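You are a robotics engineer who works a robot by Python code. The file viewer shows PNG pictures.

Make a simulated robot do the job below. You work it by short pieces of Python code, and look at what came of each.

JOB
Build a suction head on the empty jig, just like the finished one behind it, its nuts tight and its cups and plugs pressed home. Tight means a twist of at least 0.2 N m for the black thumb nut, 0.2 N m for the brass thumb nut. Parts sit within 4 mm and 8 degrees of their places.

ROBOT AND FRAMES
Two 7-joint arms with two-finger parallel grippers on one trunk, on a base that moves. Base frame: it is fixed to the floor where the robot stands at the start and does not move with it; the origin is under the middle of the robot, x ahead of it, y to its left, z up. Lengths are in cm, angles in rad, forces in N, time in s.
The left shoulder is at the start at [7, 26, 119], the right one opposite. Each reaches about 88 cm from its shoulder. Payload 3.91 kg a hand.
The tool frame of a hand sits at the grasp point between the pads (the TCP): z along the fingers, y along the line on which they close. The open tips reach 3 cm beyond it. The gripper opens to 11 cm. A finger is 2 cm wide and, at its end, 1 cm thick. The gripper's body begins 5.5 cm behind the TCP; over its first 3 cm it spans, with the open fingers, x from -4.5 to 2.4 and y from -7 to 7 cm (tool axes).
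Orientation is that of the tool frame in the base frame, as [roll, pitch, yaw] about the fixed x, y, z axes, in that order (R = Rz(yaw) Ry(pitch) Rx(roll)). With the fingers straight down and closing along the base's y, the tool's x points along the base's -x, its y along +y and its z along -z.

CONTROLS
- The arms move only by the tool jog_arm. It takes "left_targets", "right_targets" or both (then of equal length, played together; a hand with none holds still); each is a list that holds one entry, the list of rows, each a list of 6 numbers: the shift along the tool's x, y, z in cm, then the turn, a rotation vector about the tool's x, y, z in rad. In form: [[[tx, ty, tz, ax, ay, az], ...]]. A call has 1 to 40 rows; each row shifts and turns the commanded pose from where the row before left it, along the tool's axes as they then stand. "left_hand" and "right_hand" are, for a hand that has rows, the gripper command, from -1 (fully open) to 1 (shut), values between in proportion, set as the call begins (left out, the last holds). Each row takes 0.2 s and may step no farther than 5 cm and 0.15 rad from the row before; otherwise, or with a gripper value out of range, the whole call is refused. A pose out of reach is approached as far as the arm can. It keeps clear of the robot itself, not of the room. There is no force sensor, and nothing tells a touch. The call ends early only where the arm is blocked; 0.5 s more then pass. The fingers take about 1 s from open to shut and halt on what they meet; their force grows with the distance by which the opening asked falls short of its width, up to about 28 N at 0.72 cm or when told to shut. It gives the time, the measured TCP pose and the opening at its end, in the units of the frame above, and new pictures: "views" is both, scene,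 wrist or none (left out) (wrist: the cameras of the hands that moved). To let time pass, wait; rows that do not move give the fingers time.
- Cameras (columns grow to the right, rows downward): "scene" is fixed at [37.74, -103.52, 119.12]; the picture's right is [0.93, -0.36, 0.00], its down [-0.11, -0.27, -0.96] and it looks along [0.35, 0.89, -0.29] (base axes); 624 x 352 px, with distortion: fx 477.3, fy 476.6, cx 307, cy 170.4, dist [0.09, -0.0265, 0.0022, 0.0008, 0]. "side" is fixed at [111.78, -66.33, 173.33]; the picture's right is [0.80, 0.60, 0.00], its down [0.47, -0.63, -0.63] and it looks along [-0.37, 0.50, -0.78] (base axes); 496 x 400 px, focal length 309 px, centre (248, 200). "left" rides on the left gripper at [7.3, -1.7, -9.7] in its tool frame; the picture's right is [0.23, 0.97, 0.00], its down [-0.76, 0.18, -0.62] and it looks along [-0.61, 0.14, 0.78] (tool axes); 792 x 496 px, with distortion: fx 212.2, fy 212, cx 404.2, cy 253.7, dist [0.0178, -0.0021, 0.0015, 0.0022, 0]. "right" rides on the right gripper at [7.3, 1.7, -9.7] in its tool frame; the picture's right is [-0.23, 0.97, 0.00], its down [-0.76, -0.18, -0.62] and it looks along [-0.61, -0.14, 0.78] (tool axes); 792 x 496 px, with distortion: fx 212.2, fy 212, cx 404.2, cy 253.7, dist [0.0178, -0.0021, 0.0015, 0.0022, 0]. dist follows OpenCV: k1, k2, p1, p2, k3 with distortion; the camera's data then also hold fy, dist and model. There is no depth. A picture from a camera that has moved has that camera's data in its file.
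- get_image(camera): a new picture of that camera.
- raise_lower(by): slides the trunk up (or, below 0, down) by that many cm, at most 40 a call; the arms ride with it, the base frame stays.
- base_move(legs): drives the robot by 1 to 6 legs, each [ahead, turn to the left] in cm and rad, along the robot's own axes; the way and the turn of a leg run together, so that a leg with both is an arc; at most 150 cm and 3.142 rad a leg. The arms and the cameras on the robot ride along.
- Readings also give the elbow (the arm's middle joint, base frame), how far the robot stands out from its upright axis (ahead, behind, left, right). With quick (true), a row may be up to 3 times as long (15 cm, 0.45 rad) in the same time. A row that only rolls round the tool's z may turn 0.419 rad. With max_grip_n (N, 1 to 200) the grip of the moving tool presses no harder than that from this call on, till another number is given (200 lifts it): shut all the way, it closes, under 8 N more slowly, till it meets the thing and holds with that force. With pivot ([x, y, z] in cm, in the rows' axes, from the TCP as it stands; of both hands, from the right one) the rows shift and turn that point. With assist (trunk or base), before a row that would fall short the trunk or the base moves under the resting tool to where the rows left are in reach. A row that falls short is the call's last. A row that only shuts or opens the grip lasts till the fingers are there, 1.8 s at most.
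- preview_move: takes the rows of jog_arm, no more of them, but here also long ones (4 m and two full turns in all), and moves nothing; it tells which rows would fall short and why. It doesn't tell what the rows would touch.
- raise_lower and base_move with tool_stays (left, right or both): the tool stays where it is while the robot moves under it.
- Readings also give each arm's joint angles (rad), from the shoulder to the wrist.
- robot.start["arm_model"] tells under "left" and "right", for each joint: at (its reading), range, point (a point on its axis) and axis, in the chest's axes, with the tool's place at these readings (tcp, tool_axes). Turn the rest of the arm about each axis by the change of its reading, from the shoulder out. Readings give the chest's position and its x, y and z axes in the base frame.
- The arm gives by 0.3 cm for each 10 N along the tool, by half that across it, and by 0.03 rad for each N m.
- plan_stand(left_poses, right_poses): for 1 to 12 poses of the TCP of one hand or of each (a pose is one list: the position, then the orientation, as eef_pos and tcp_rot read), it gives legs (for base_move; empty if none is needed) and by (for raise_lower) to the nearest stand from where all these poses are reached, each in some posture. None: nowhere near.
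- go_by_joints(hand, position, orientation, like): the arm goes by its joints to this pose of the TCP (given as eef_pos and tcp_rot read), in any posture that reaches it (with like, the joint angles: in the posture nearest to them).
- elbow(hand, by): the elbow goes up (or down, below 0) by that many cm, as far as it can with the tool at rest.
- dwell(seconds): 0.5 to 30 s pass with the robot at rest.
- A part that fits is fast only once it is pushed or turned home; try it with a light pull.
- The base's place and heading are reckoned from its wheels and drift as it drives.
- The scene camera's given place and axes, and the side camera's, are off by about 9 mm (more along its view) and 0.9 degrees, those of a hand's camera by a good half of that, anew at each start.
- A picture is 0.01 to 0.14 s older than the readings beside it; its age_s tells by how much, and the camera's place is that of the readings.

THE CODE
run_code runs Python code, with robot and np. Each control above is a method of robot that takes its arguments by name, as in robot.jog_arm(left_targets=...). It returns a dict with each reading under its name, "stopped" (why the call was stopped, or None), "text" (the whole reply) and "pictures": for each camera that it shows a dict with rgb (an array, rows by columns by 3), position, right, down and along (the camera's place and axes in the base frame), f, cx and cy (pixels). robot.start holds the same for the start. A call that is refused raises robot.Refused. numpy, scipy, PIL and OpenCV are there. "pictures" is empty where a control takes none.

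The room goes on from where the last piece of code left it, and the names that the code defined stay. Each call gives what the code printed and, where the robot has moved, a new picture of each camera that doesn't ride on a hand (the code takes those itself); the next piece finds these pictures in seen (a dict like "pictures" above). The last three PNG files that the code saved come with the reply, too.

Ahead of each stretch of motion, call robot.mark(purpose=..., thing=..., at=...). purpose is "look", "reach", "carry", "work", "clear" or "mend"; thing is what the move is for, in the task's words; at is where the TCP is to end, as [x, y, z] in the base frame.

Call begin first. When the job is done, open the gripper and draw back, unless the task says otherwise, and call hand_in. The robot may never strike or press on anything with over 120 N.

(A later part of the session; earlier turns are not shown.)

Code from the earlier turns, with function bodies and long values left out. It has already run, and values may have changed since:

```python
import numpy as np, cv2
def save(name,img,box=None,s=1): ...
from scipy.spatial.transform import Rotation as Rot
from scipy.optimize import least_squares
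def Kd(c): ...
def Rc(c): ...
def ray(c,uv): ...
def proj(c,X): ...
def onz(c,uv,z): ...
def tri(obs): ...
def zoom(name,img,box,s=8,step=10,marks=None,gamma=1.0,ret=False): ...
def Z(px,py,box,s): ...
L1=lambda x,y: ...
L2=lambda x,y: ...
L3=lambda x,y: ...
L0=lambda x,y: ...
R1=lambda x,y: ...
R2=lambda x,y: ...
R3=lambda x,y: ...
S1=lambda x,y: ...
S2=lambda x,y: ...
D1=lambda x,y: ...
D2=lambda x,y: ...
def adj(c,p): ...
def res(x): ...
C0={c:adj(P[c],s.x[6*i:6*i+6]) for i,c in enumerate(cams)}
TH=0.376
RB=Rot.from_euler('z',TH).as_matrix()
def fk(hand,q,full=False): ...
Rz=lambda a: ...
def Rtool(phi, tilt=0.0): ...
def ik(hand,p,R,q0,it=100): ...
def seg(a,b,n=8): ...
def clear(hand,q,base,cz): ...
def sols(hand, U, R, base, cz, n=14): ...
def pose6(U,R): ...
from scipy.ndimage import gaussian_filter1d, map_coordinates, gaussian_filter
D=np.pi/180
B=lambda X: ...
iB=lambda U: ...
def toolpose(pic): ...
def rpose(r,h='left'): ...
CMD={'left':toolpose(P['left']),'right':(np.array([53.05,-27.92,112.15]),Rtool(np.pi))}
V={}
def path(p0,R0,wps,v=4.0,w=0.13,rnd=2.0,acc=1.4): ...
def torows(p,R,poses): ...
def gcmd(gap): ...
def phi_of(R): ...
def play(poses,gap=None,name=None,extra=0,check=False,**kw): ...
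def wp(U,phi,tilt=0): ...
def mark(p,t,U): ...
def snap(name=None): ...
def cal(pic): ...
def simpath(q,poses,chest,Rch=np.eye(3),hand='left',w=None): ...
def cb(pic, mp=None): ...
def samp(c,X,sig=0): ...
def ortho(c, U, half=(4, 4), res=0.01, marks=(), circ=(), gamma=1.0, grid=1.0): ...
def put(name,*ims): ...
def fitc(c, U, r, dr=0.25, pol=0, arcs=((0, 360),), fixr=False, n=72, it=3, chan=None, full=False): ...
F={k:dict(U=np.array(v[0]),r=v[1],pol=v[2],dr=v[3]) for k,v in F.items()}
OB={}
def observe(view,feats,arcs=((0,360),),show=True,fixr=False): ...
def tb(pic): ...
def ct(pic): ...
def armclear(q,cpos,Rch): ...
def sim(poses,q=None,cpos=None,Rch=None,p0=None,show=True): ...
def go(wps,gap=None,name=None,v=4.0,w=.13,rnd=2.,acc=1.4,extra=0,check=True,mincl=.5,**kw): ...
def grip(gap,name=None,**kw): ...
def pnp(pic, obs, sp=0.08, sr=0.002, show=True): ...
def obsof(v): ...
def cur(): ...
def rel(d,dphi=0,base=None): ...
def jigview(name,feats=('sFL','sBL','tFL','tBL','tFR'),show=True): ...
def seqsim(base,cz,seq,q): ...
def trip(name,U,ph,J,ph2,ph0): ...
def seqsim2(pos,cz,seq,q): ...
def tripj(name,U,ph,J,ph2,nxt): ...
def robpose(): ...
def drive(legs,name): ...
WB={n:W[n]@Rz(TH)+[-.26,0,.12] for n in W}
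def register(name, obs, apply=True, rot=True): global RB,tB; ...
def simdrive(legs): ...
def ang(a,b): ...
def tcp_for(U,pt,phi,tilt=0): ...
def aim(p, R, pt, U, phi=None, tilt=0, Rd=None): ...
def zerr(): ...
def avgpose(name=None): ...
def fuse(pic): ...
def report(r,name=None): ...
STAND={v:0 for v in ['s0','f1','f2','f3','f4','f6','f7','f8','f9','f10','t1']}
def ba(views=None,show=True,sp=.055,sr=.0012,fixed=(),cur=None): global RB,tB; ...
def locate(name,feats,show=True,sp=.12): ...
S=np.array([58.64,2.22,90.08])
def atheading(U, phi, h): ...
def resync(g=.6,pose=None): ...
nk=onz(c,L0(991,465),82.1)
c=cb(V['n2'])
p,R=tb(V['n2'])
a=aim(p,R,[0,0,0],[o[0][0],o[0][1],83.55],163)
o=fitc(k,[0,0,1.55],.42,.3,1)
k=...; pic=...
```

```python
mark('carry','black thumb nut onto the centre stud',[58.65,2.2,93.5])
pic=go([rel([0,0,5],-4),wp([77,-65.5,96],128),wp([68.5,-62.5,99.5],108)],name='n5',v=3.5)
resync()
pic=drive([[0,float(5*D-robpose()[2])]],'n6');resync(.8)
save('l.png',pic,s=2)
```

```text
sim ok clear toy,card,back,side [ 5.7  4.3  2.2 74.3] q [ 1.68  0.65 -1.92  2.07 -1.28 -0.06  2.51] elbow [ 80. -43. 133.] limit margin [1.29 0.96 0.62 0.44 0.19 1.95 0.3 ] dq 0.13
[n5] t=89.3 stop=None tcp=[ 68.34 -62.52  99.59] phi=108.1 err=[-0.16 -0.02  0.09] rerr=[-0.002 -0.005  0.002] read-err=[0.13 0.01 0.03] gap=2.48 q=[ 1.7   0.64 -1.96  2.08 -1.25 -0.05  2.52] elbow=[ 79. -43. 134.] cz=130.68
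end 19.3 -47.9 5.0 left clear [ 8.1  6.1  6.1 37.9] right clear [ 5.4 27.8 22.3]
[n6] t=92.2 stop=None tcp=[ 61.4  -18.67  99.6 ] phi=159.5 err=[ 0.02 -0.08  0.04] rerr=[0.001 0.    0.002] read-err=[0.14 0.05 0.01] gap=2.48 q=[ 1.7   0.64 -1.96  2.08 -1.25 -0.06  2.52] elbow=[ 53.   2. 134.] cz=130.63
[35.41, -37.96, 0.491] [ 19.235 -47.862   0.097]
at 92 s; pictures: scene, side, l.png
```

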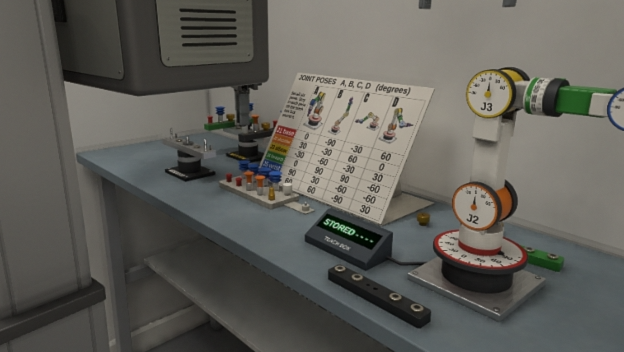

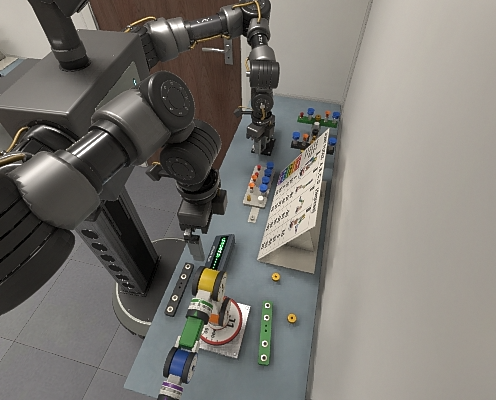

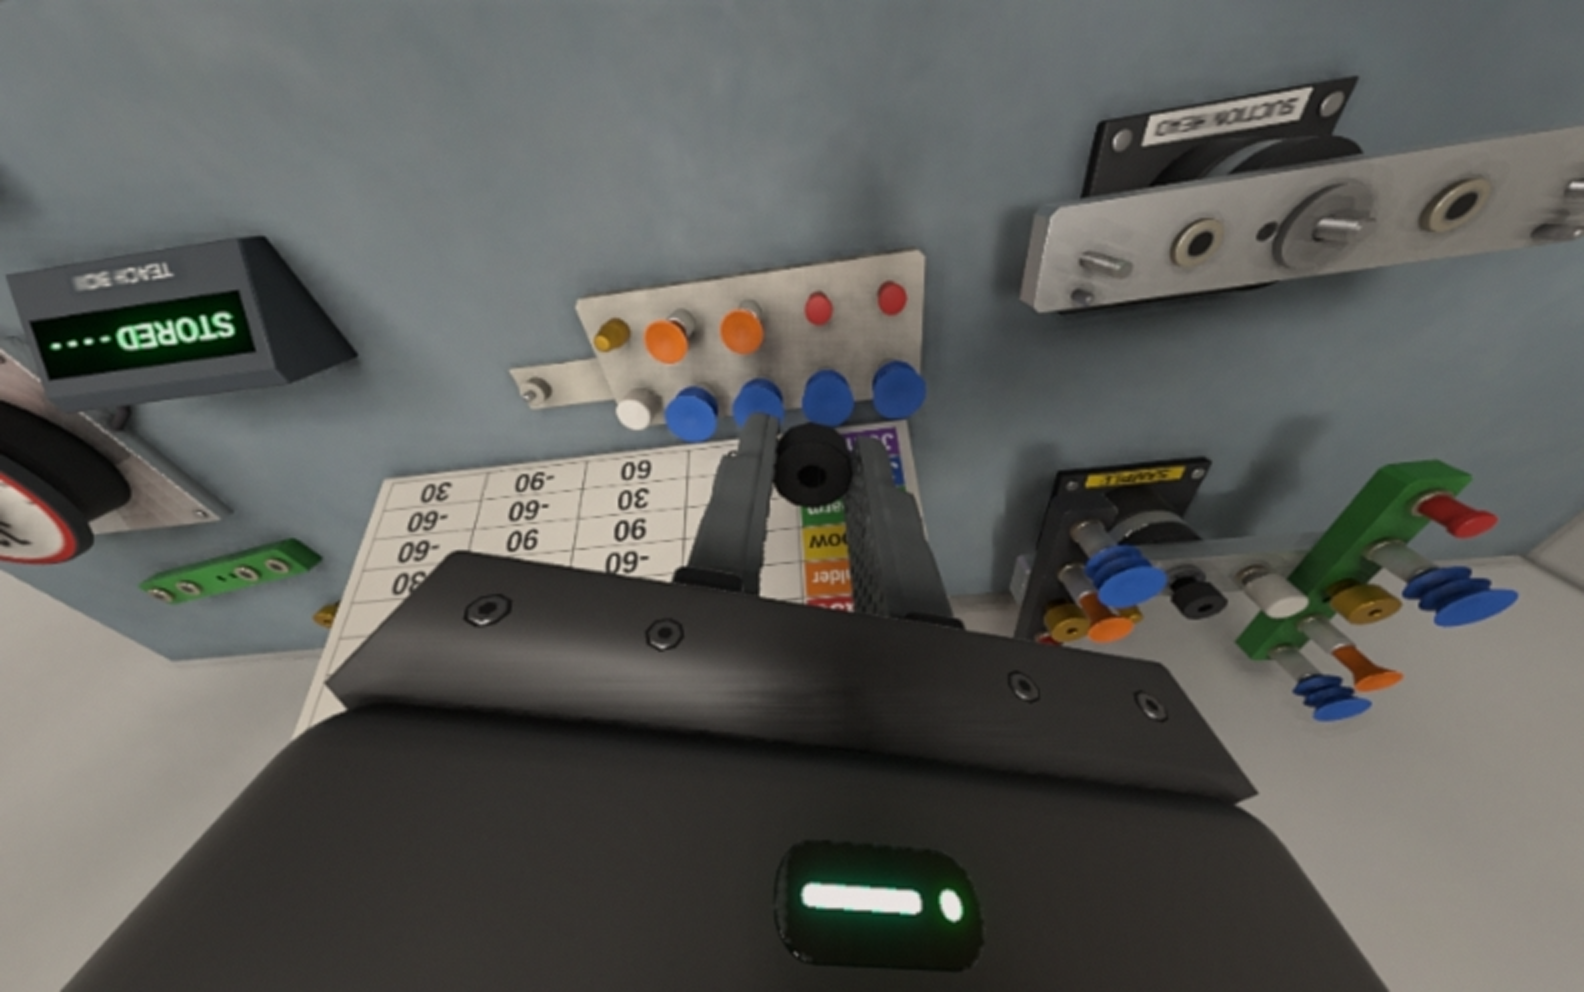

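```python
def regauto(name,picks,stand=None):
    register(name,[(F[n]['U'],L0(*p)) for n,p in picks.items()])
    observe(name,list(picks),show=False);register(name,obsof(name))
    if stand is not None: STAND[name]=stand
regauto('n6',dict(sFR=(1122,140),sFL=(1332,103),tFR=(1072,485),tFL=(1197,469),kR=(1202,243),kL=(1462,206)),3)
k=ct(V['n6']);o=fitc(k,[0,0,1.55],.42,.3,1);print(o)
hn=np.array([o[0][0],o[0][1],3.6])
U=tcp_for(S+[0,0,.6],hn,205);print(U)
pic=go([wp([U[0],U[1],97.5],205),wp(U,205)],name='n7',rnd=2.5)
c2,p,R=locate('n7',['sFL','sFR','kL','kR']);STAND['n7']=3
print(p+R@hn-S)
zoom('l.png',pic,(290,100,530,310),s=5,gamma=.7,step=20,marks=proj(c2,[S,S+[0,0,-1.48]]))
```

```text
register [-0.26   0.112  0.002  0.    -0.012  0.015  0.     0.001  0.001] res [[0.5, -0.5], [0.0, -0.1], [0.3, 0.0], [0.6, 2.0], [-2.0, -0.1], [-0.3, 0.3]]
register [ 0.009 -0.046 -0.     0.    -0.018  0.024  0.001  0.001  0.001] res [[0.3, -0.2], [0.0, -0.1], [0.2, -0.1], [0.2, 0.1], [-1.3, -0.1], [-0.1, 0.8]]
(array([-0.04,  0.05,  1.55]), np.float64(0.439), 0.013)
[58.625  2.158 94.28 ]
sim ok clear toy,card,back,side [48.9 14.7 24.6 26.4] q [ 1.63  1.1  -2.04  1.84 -1.16 -0.08  2.62] elbow [ 40.  13. 130.] limit margin [1.26 1.06 0.52 0.44 0.21 1.93 0.34] dq 0.08
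[n7] t=94.7 stop=None tcp=[58.59  2.25 94.21] phi=-155.3 err=[-0.03  0.09 -0.07] rerr=[-0.003 -0.004 -0.006] read-err=[-0.18  0.1   0.  ] gap=2.48 q=[ 1.6   1.11 -2.02  1.83 -1.16 -0.09  2.6 ] elbow=[ 40.  13. 130.] cz=131.27
pnp [-0.08   0.1   -0.02  -0.001  0.     0.004] res [[0.1, -0.2], [0.1, 0.6], [-0.2, 0.2], [-0.1, -0.3]] tool [58.605  2.286 94.293] phi -155.47 z axis [ 0.002 -0.    -1.   ]
[-0.011  0.128  0.613]
at 95 s; pictures: scene, side, l.png
```

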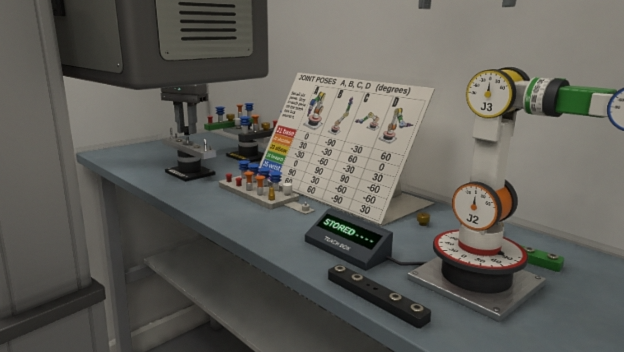

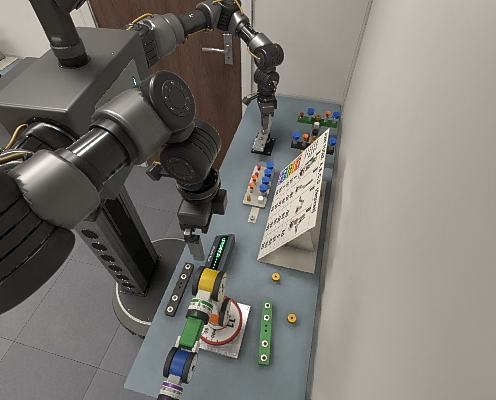

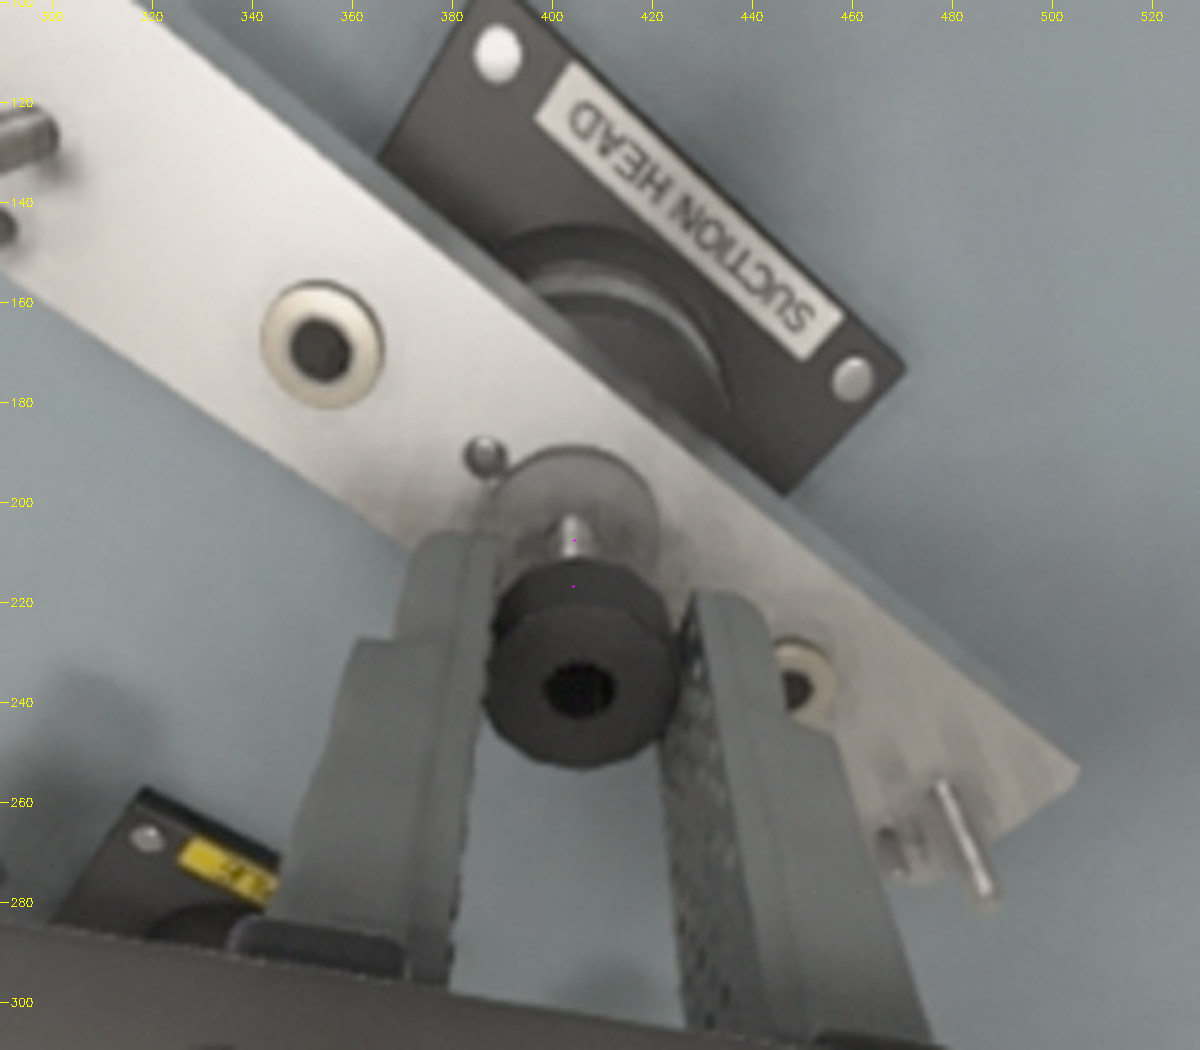

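```python
del OB[('n7','kL')]
F['wsh']=dict(U=np.array([58.65,2.22,88.6]),r=1.4,pol=1,dr=.15)
c8=pnp(V['w8'],obsof('w8'),sp=.12,sr=.0012)[0]
observe('n7',['tFR'],show=False)
c2,p,R=locate('n7',[])
e=p+R@hn-S;print(e)
put('r.png',ortho(c8,[58.65,2.2,88.6],(2,2),.007,gamma=.8,marks=[S],circ=[([*S[:2],88.6],1.4),([*S[:2],88.6],.45),(S,.3)]),ortho(c2,[58.65,2.2,88.6],(2,2),.007,gamma=.8,marks=[S],circ=[([*S[:2],88.6],1.4),([*S[:2],88.6],.45)]))
pic=go([rel([-e[0],-e[1],-.25]),rel([-e[0],-e[1],-e[2]-.35])],name='n8',v=.3,acc=.4,rnd=.05,extra=1)
c2,p,R=locate('n8',['sFL','sFR','kR','tFR']);k=ct(pic)
print(fitc(k,[0,0,1.55],.42,.3,1),p+R@hn-S,zerr())
zoom('l.png',pic,(350,160,470,280),s=8,gamma=.6,step=20)
```

```text
pnp [ 0.115 -0.018  0.029  0.    -0.002 -0.   ] res [[-0.2, -0.1], [0.1, -0.0], [0.1, 0.0], [-0.2, -0.0], [0.4, 0.0], [-0.1, 0.1]] tool [58.609  2.272 96.69 ] phi 89.69 z axis [ 0.    -0.003 -1.   ]
pnp [-0.078  0.041  0.08  -0.001  0.002  0.001] res [[0.1, 0.1], [0.0, 0.3], [-0.6, -0.3], [0.1, -0.1]] tool [58.606  2.318 94.181] phi -155.27 z axis [ 0.003  0.    -1.   ]
[-0.009  0.16   0.501]
sim ok clear toy,card,back,side [62.1 17.9 27.4 26.5] q [ 1.58  1.1  -2.02  1.82 -1.14 -0.1   2.61] elbow [ 41.  13. 130.] limit margin [1.37 1.46 0.55 0.68 0.31 1.9  0.38] dq 0.01
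[n8] t=95.8 stop=None tcp=[58.66  2.   93.75] phi=-155.2 err=[ 0.03 -0.    0.32] rerr=[ 0.002 -0.005 -0.004] read-err=[-0.    0.07 -0.11] gap=2.48 q=[ 1.58  1.1  -2.02  1.82 -1.14 -0.1   2.61] elbow=[ 41.  13. 130.] cz=131.29
pnp [-0.033 -0.041  0.025 -0.001  0.002  0.001] res [[0.1, 0.1], [0.1, 0.2], [-0.5, -0.3], [0.1, -0.0]] tool [58.667  2.019 93.657] phi -155.22 z axis [ 0.005  0.004 -1.   ]
(array([-0.032,  0.044,  1.55 ]), np.float64(0.44), 0.009) [ 0.059 -0.127 -0.022] 0.2651469737776324
at 96 s; pictures: scene, side, r.png, l.png
```

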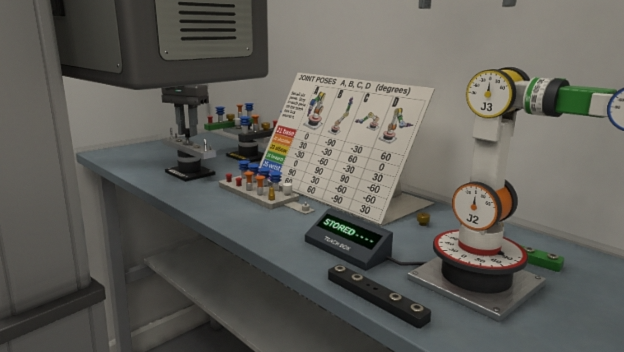

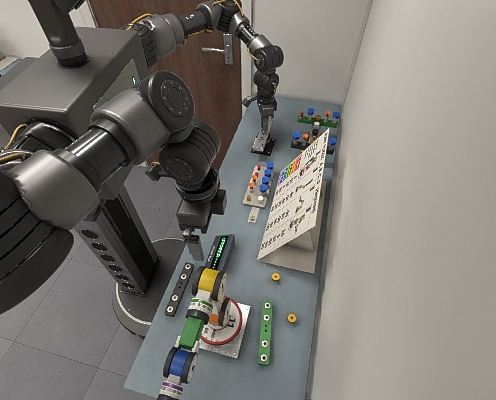

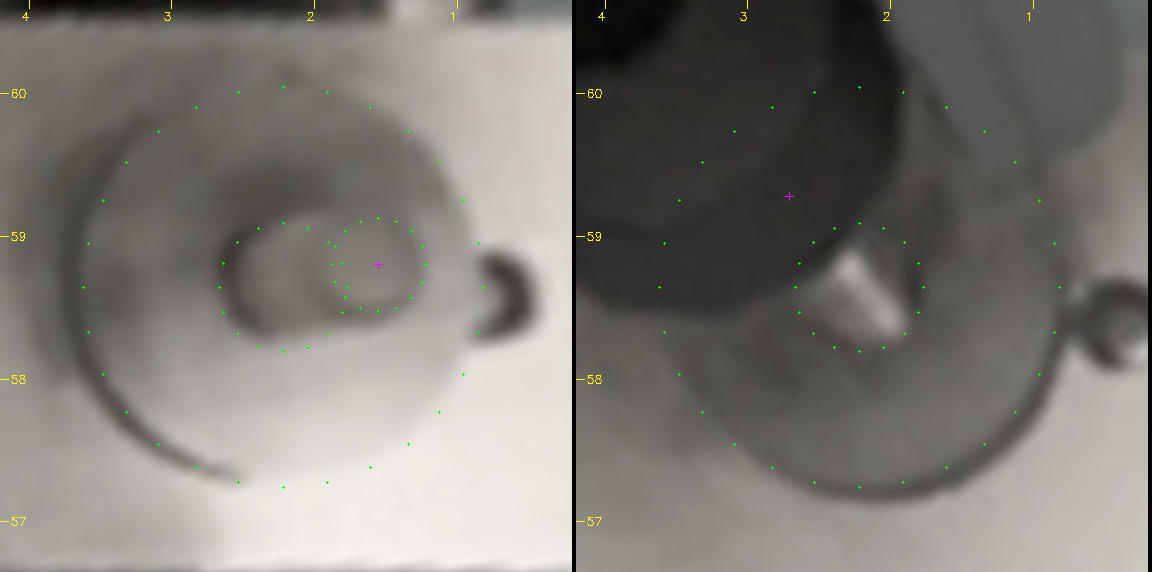

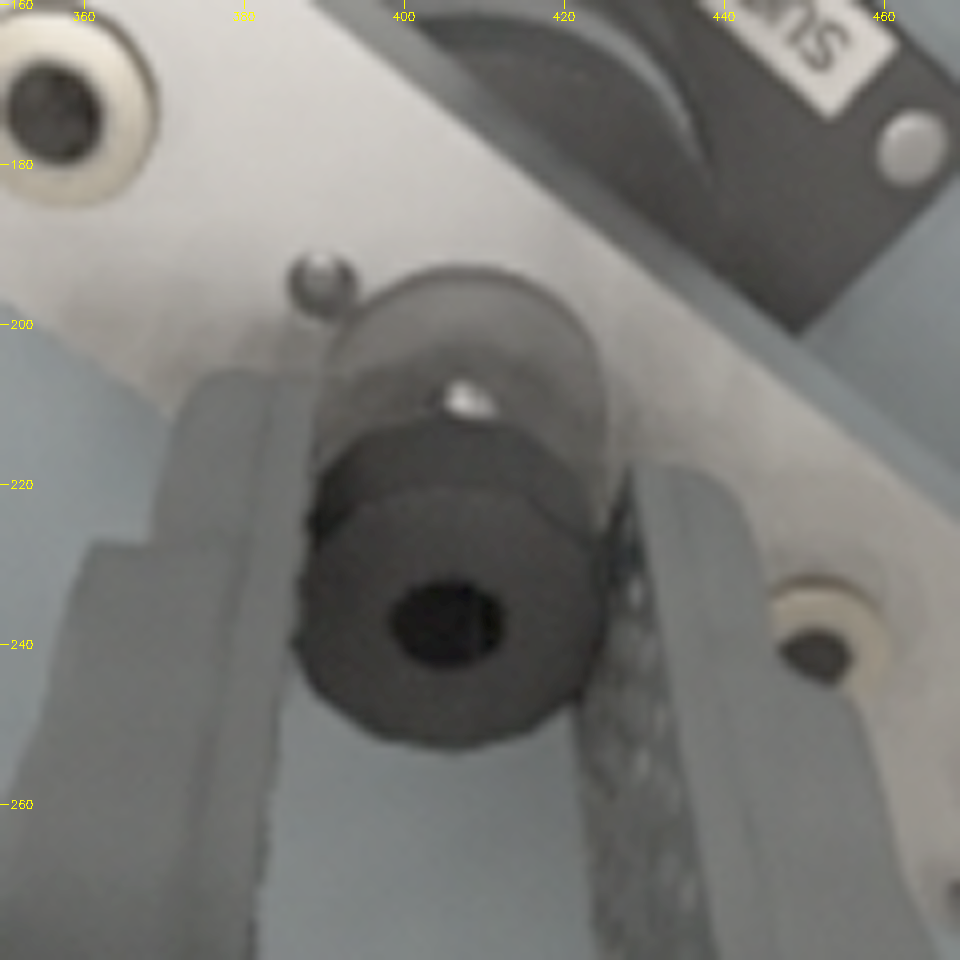

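```python
mark('work','black thumb nut',[58.65,2.2,92.2])
pic=play([rel([-.015,.03,0]),rel([-.03,.06,0])],name='n9',extra=1)
c2,p,R=locate('n9',['sFL','sFR','kR','tFR']);k=ct(pic)
print(fitc(k,[0,0,1.55],.42,.3,1),p+R@hn-S,zerr())
```

```text
[n9] t=96.5 stop=None tcp=[58.67  2.   93.75] phi=-155.2 err=[ 0.06 -0.06  0.32] rerr=[ 0.    -0.006 -0.004] read-err=[-0.    0.08 -0.11] gap=2.48 q=[ 1.58  1.1  -2.01  1.82 -1.14 -0.1   2.6 ] elbow=[ 40.  13. 130.] cz=131.27
pnp [-0.03  -0.04   0.01  -0.001  0.002  0.001] res [[0.0, 0.1], [0.1, 0.2], [-0.5, -0.3], [0.1, 0.0]] tool [58.665  2.023 93.675] phi -155.25 z axis [ 0.005  0.001 -1.   ]
(array([-0.037,  0.046,  1.55 ]), np.float64(0.438), 0.007) [ 0.06  -0.131 -0.005] 0.2676558671465159
at 97 s; pictures: scene, side
```

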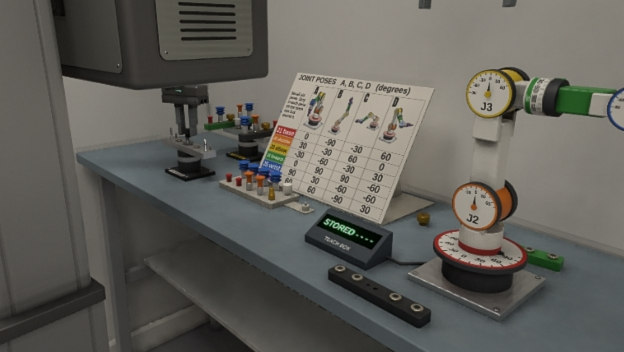

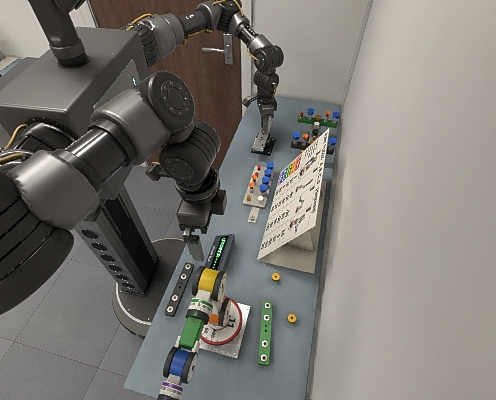

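```python
pic=play([rel([-.02,.045,.08]),rel([-.04,.09,.08]),rel([-.06,.13,.06])],name='n10',extra=1)
c2,p,R=locate('n10',['sFL','sFR','kR','tFR']);k=ct(pic)
print(fitc(k,[0,0,1.55],.42,.3,1),p+R@hn-S,zerr())
```

```text
[n10] t=97.4 stop=None tcp=[58.74  2.09 93.67] phi=-155.3 err=[ 0.2  -0.1   0.18] rerr=[-0.003 -0.004 -0.005] read-err=[-0.05  0.01 -0.02] gap=2.48 q=[ 1.58  1.1  -2.01  1.82 -1.14 -0.09  2.6 ] elbow=[ 40.  13. 130.] cz=131.27
pnp [-0.034 -0.042 -0.053 -0.001  0.001  0.001] res [[0.1, 0.0], [0.1, 0.2], [-0.5, -0.3], [0.1, 0.0]] tool [58.683  2.051 93.685] phi -155.29 z axis [ 0.004 -0.002 -1.   ]
(array([-0.032,  0.041,  1.55 ]), np.float64(0.437), 0.009) [ 0.072 -0.113  0.005] 0.16984704798504424
at 97 s; pictures: scene, side
```

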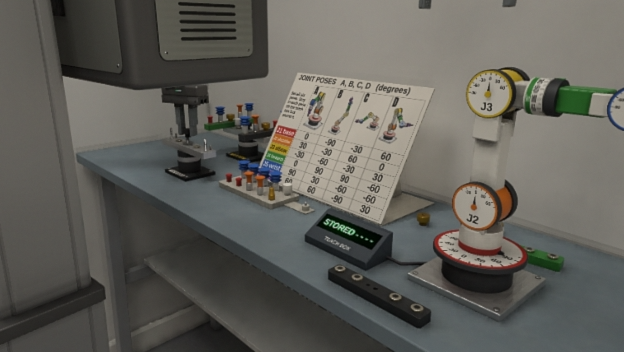

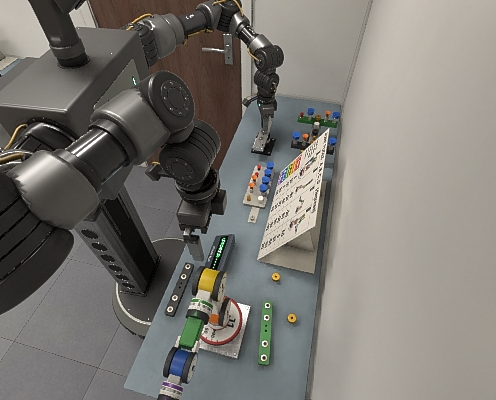

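```python
ims=[]
for v in ['n7','n8','n10']:
    c2,p,R=pnp(V[v],obsof(v),sp=.12,sr=.0012,show=False);k=ct(V[v]);zt=p[2]-88.6
    print(v,zt,fitc(k,[0,0,zt],1.4,.12,1,arcs=((-75,75),),fixr=True) , 'S in tool',(R.T@(np.array([*S[:2],88.6])-p)).round(3))
    ims.append(ortho(k,[0,0,zt],(2.2,2.2),.008,gamma=.8,circ=[([hn[0],hn[1],zt],1.4),([hn[0],hn[1],zt],.45)]))
put('l.png',*ims)
sc2=robot.get_image(camera='scene')['pictures']['scene'];zoom('r.png',sc2,(165,110,215,165),s=16,gamma=.7,step=5)
```

```text
n7 5.5807800830422565 (array([ 0.172, -0.14 ,  5.581]), 1.4, 0.006) S in tool [ 0.024 -0.097  5.581]
n8 5.057414171655779 (array([0.132, 0.135, 5.057]), 1.4, 0.006) S in tool [-0.03   0.188  5.058]
n10 5.0849729573270395 (array([0.139, 0.136, 5.085]), 1.4, 0.009) S in tool [-0.017  0.187  5.085]
at 97 s; pictures: l.png, r.png
```

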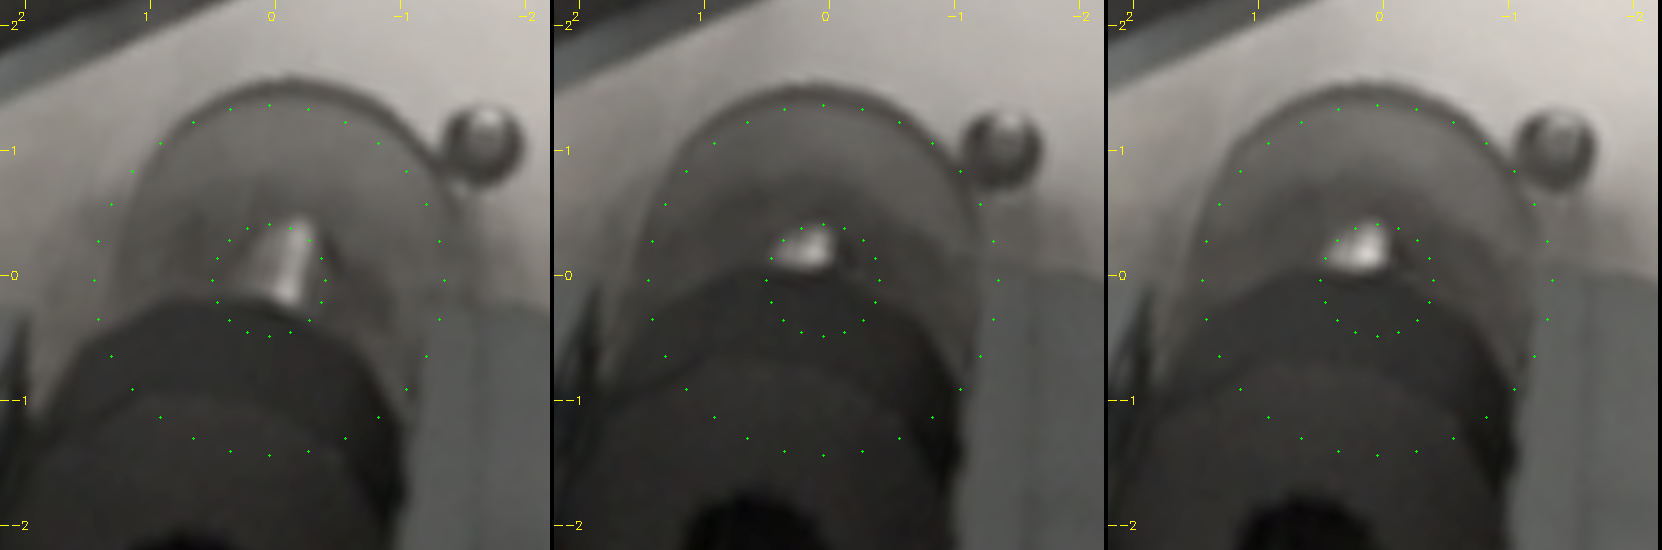

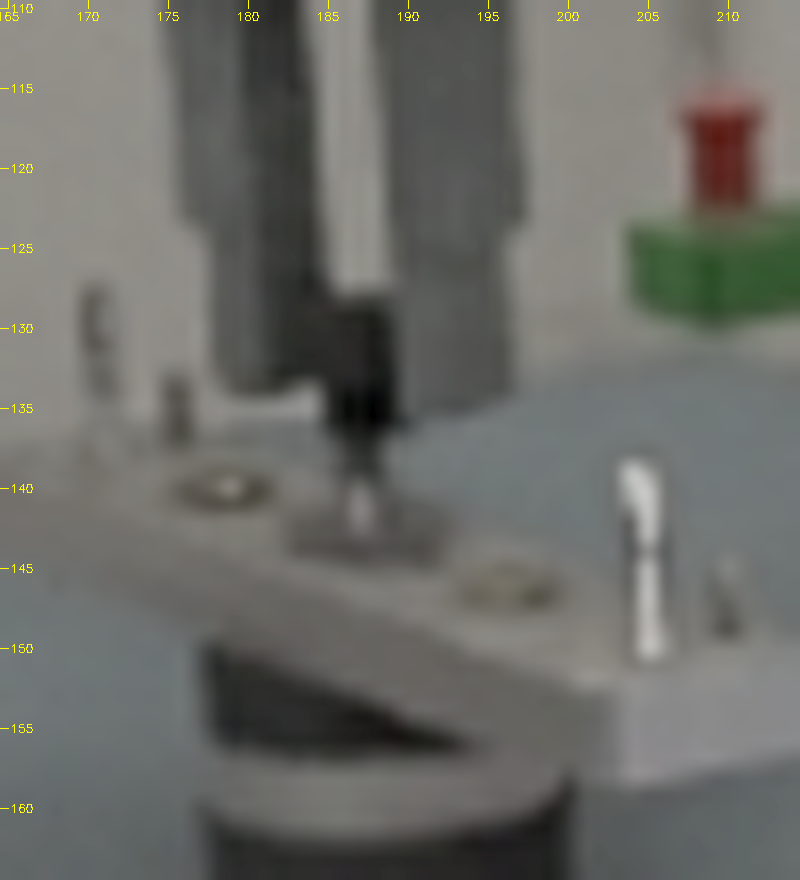

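```python
def nutstate(name,feats):
    c2,p,R=locate(name,feats,show=False);k=ct(V[name])
    o=fitc(k,[0,0,1.55],.42,.3,1)
    print('hole',o,'bottom-stud',(p+R@hn-S).round(3),'zerr',round(zerr(),2),'tilt',R[:2,2].round(3))
    return c2,p,R
n=10
pic=play([rel([.02*min(1,(i+1)/4),-.04*min(1,(i+1)/4),-.15*min(1,(i+1)/4)],-8*(i+1)) for i in range(n)],name='n11',extra=1)
zoom('l.png',pic,(250,40,560,310),s=4,gamma=.7,step=20)
c2,p,R=nutstate('n11',['sFL','sFR','kL'])
```

```text
[n11] t=100.4 stop=None tcp=[58.52  2.24 93.38] phi=124.9 err=[-0.04  0.09  0.04] rerr=[-0.004  0.002 -0.001] read-err=[-0.06  0.    0.05] gap=2.48 q=[ 1.66  1.08 -2.14  1.82 -1.08 -0.07  1.22] elbow=[ 41.  13. 131.] cz=131.04
hole (array([-0.049,  0.049,  1.55 ]), np.float64(0.442), 0.011) bottom-stud [-0.026  0.031 -0.304] zerr 0.07 tilt [-0.002 -0.002]
at 100 s; pictures: scene, side, l.png
```

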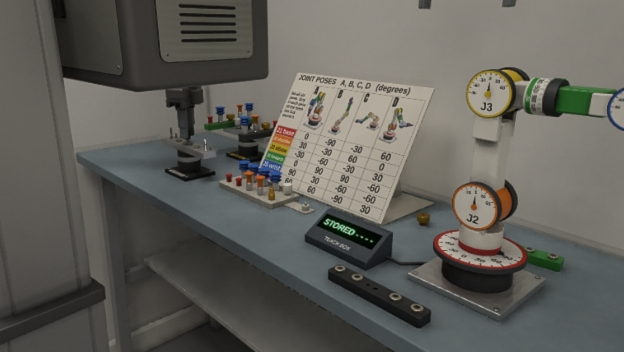

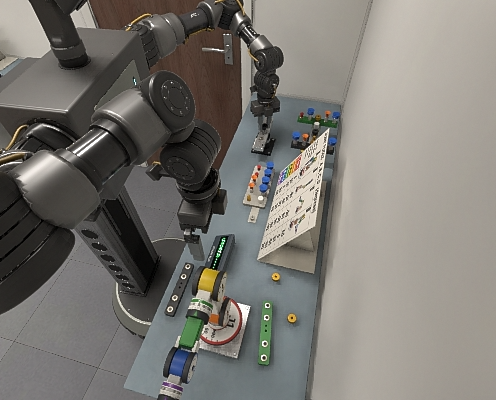

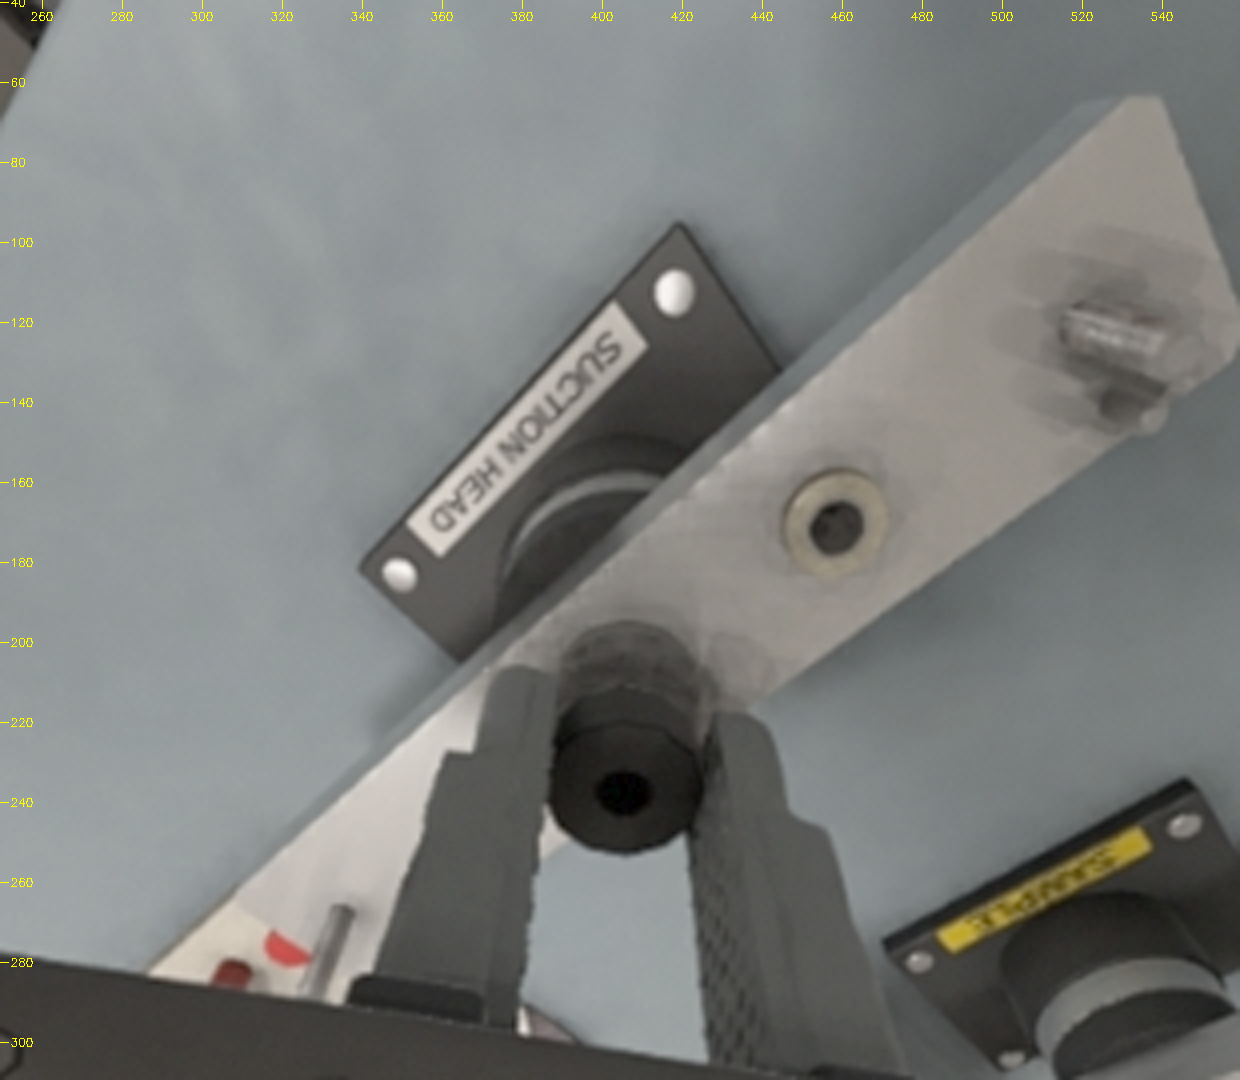

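```python
n=10
pic=play([rel([0,0,-.05*(i+1)],-8*(i+1)) for i in range(n)],name='n12',extra=1)
zoom('l.png',pic,(250,40,560,310),s=4,gamma=.7,step=20)
c2,p,R=nutstate('n12',['sBL','sBR','kL'])
print(pnp(pic,obsof('n12'),sp=.12)[1])
```

```text
[n12] t=102.8 stop=None tcp=[58.67  2.22 92.75] phi=44.9 err=[ 0.1   0.07 -0.09] rerr=[-0.001  0.005 -0.001] read-err=[-0.2  -0.02 -0.08] gap=2.48 q=[ 1.68  1.07 -2.18  1.83 -1.06 -0.07 -0.16] elbow=[ 41.  13. 131.] cz=130.48
hole (array([-0.04,  0.05,  1.55]), np.float64(0.443), 0.012) bottom-stud [-0.055 -0.027 -1.067] zerr -0.13 tilt [-0.007 -0.004]
pnp [-0.001 -0.204  0.018 -0.006 -0.     0.   ] res [[-0.1, 0.1], [0.1, 0.0], [0.0, -0.1]] tool [58.613  2.286 92.613] phi 44.93 z axis [-0.008 -0.006 -1.   ]
[58.613  2.286 92.613]
at 103 s; pictures: scene, side, l.png
```

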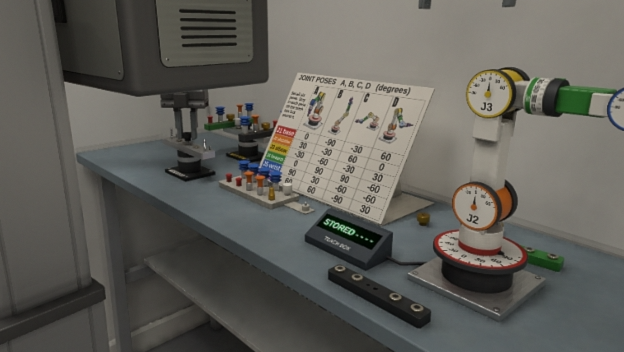

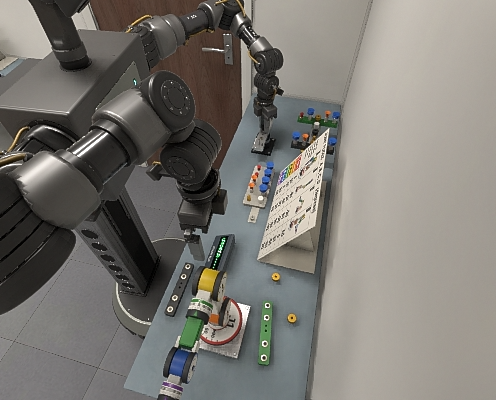

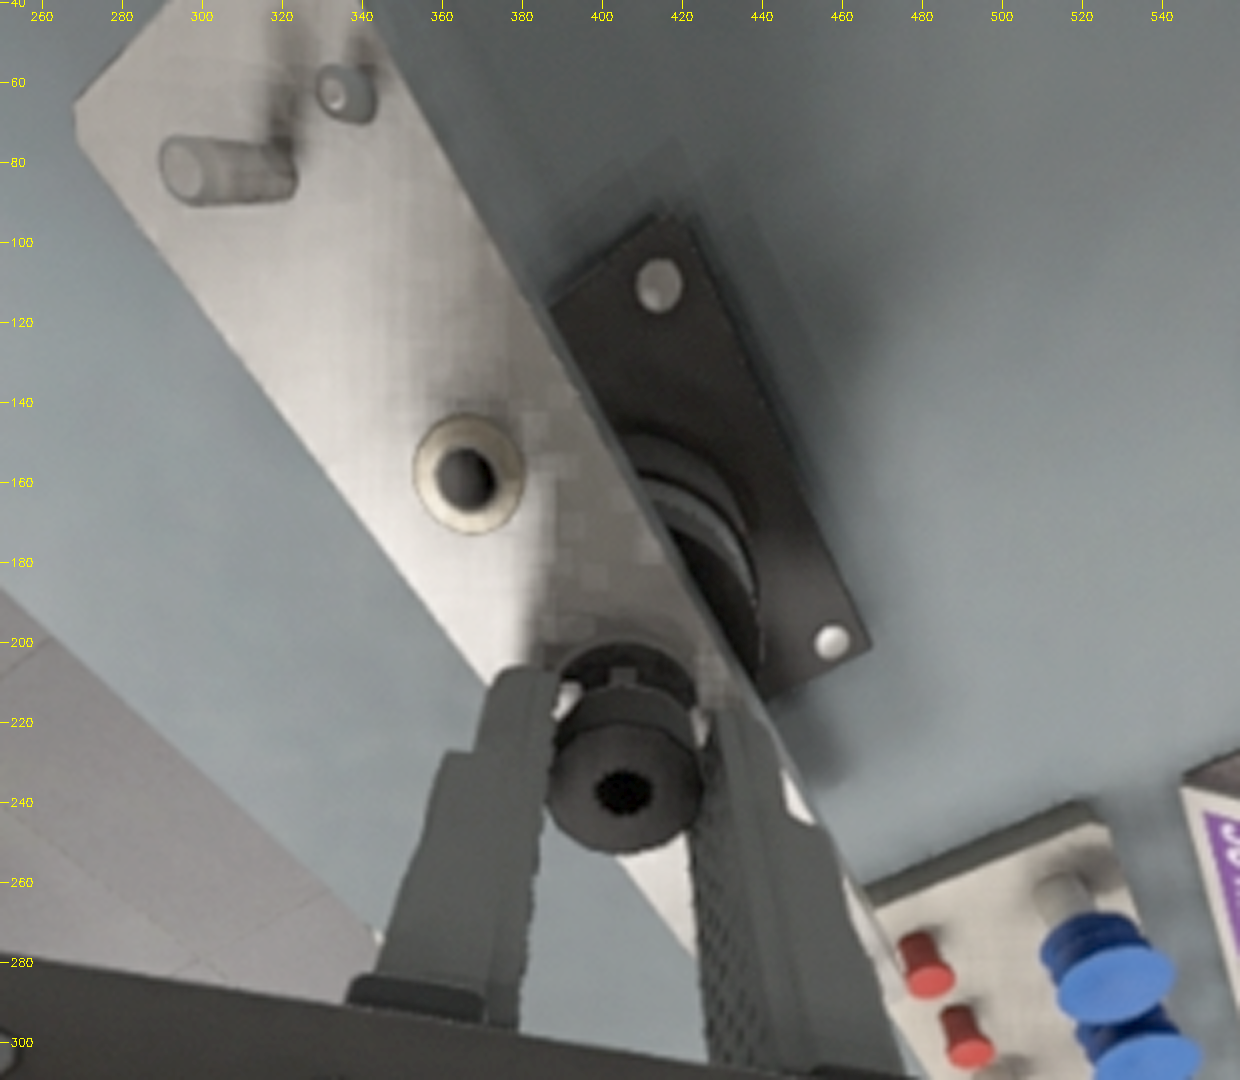

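```python
n=12
pic=play([rel([0,0,-.4*(i+1)/n],-8*(i+1)) for i in range(n)],name='n13',extra=1)
zoom('l.png',pic,(250,40,560,310),s=4,gamma=.7,step=20)
c2,p,R=nutstate('n13',['sBL','sBR','tFR','tFL'])
print(p,fitc(c2,F['kR']['U'],.43,.25,1))
```

```text
[n13] t=105.6 stop=None tcp=[58.67  2.23 92.62] phi=-51.0 err=[0.1  0.08 0.18] rerr=[ 0.006 -0.002 -0.001] read-err=[-0.22 -0.05 -0.  ] gap=2.48 q=[ 1.68  1.08 -2.17  1.83 -1.07 -0.08 -1.83] elbow=[ 41.  13. 130.] cz=129.93
hole (array([-0.053,  0.053,  1.55 ]), np.float64(0.446), 0.018) bottom-stud [-0.104  0.008 -0.949] zerr 0.18 tilt [0.002 0.002]
[58.594  2.221 92.732] (array([58.394, -2.34 , 88.449]), np.float64(0.477), 0.005)
at 106 s; pictures: scene, side, l.png
```

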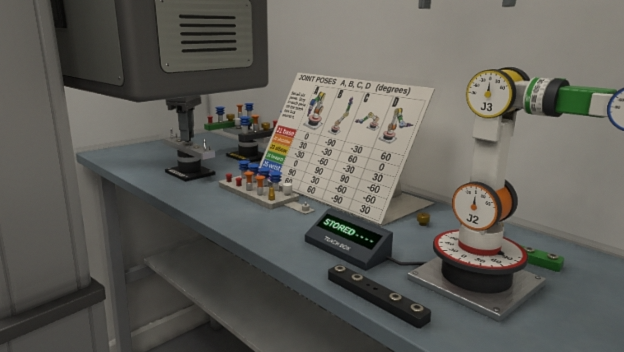

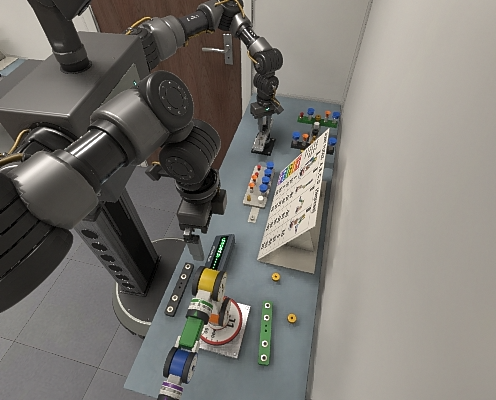

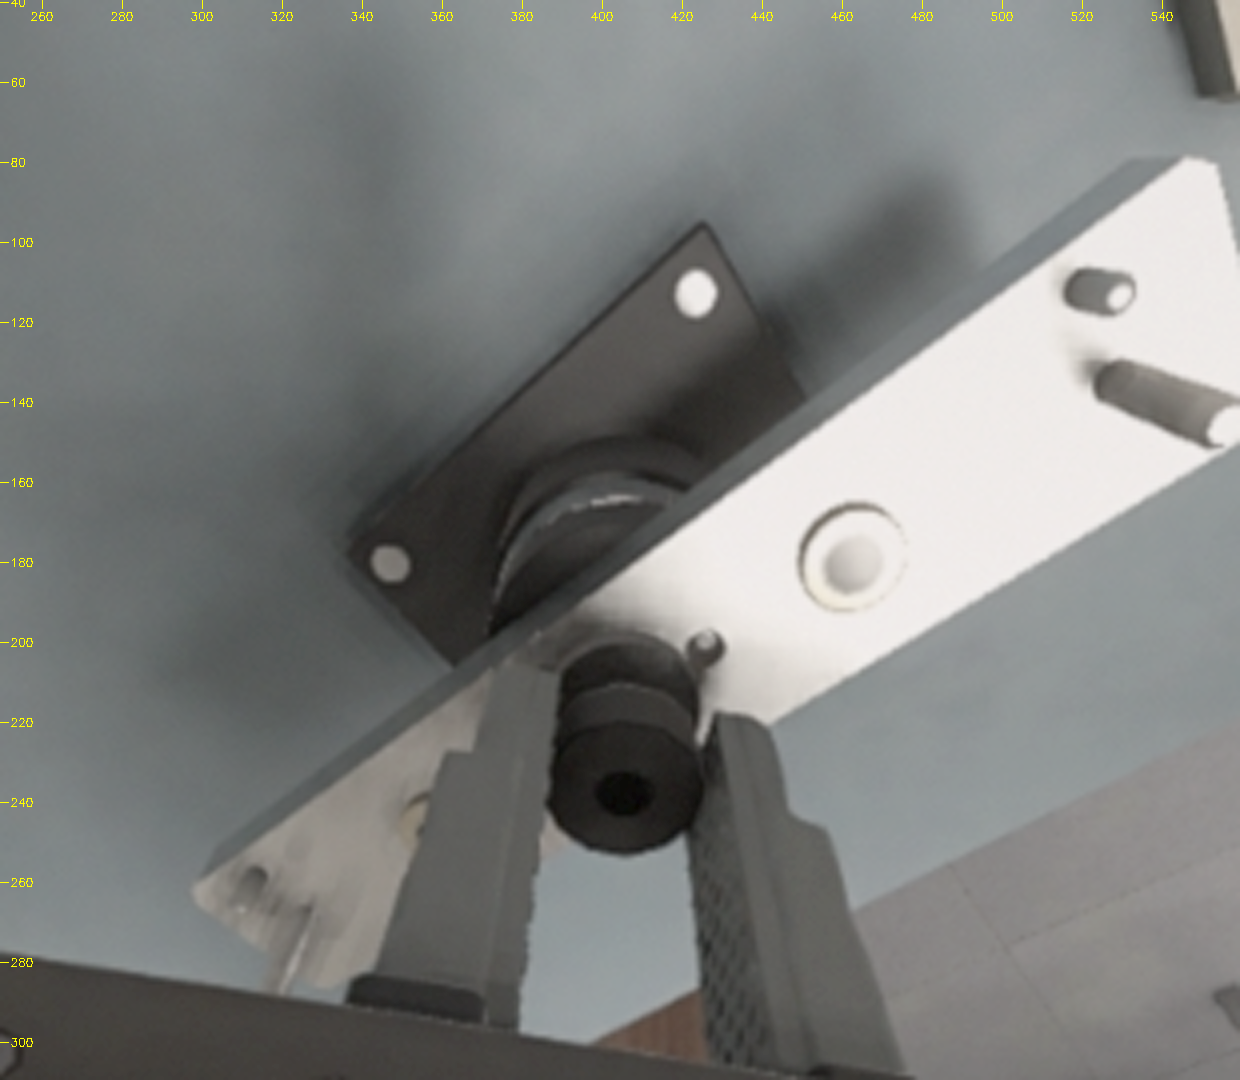

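```python
def fitline(c,A,Bp,dr=.3,pol=0,n=30):
    # edge between A and Bp (same height); returns the two fitted end points
    A=np.array(A,float);Bp=np.array(Bp,float);d=(Bp-A)/np.linalg.norm(Bp-A);nr=np.array([-d[1],d[0],0]);t=np.linspace(0,1,n);ds=np.linspace(-dr,dr,41)
    X=A+t[:,None,None]*(Bp-A)+ds[None,:,None]*nr;I=samp(c,X)
    G=gaussian_filter1d(I,1.5,axis=1,order=1,mode='nearest');g=np.linalg.norm(G,axis=2) if pol==0 else pol*G.mean(2)
    j=np.clip(g.argmax(1),1,39);i=np.arange(n);a,b,cc=g[i,j-1],g[i,j],g[i,j+1]
    o=ds[j]+np.clip(.5*(a-cc)/np.minimum(a-2*b+cc,-1e-9),-1,1)*(ds[1]-ds[0])
    so=least_squares(lambda x:x[0]+(x[1]-x[0])*t-o,[np.median(o)]*2,loss='cauchy',f_scale=.02)
    return A+so.x[0]*nr,Bp+so.x[1]*nr,round(float(np.median(np.abs(so.fun))),3)
put('l.png',ortho(c2,[58.65,0,88.1],(3.5,11),.015,marks=[[58.65,2.2-1.8,88.1],[58.65,2.2-8.8,88.1],F['kR']['U']],gamma=1.5))
a,b,e=fitline(c2,[56.5,-7,88.1],[56.6,-1,88.1],.5);print(a,b,e,ang(a,b))
a,b,e=fitline(c2,[60.5,-7,88.1],[60.6,0,88.1],.5);print(a,b,e,ang(a,b))
for v in ['w8','n7','n11']:
    cc=pnp(V[v],[(F[k[1]]['U'],uv) for k,uv in OB.items() if k[0]==v and k[1][0]!='k'],sp=.12,sr=.0012,show=False)[0]
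    a,b,e=fitline(cc,[60.65,5 if v!='n7' else -7,88.1],[60.65,11 if v!='n7' else -1,88.1],.4);print(v,a,b,e,ang(a,b))
```

```text
[56.404 -6.998 88.1  ] [56.475 -0.998 88.1  ] 0.004 89.32852120000412
[60.389 -6.998 88.1  ] [60.481  0.002 88.1  ] 0.003 89.24595305596526
w8 [60.591  5.    88.1  ] [60.563 11.    88.1  ] 0.005 90.26800219095456
n7 [60.566 -7.    88.1  ] [60.551 -1.    88.1  ] 0.004 90.14420513849039
n11 [60.576  5.    88.1  ] [60.566 11.    88.1  ] 0.004 90.08945583329603
at 106 s; pictures: l.png
```

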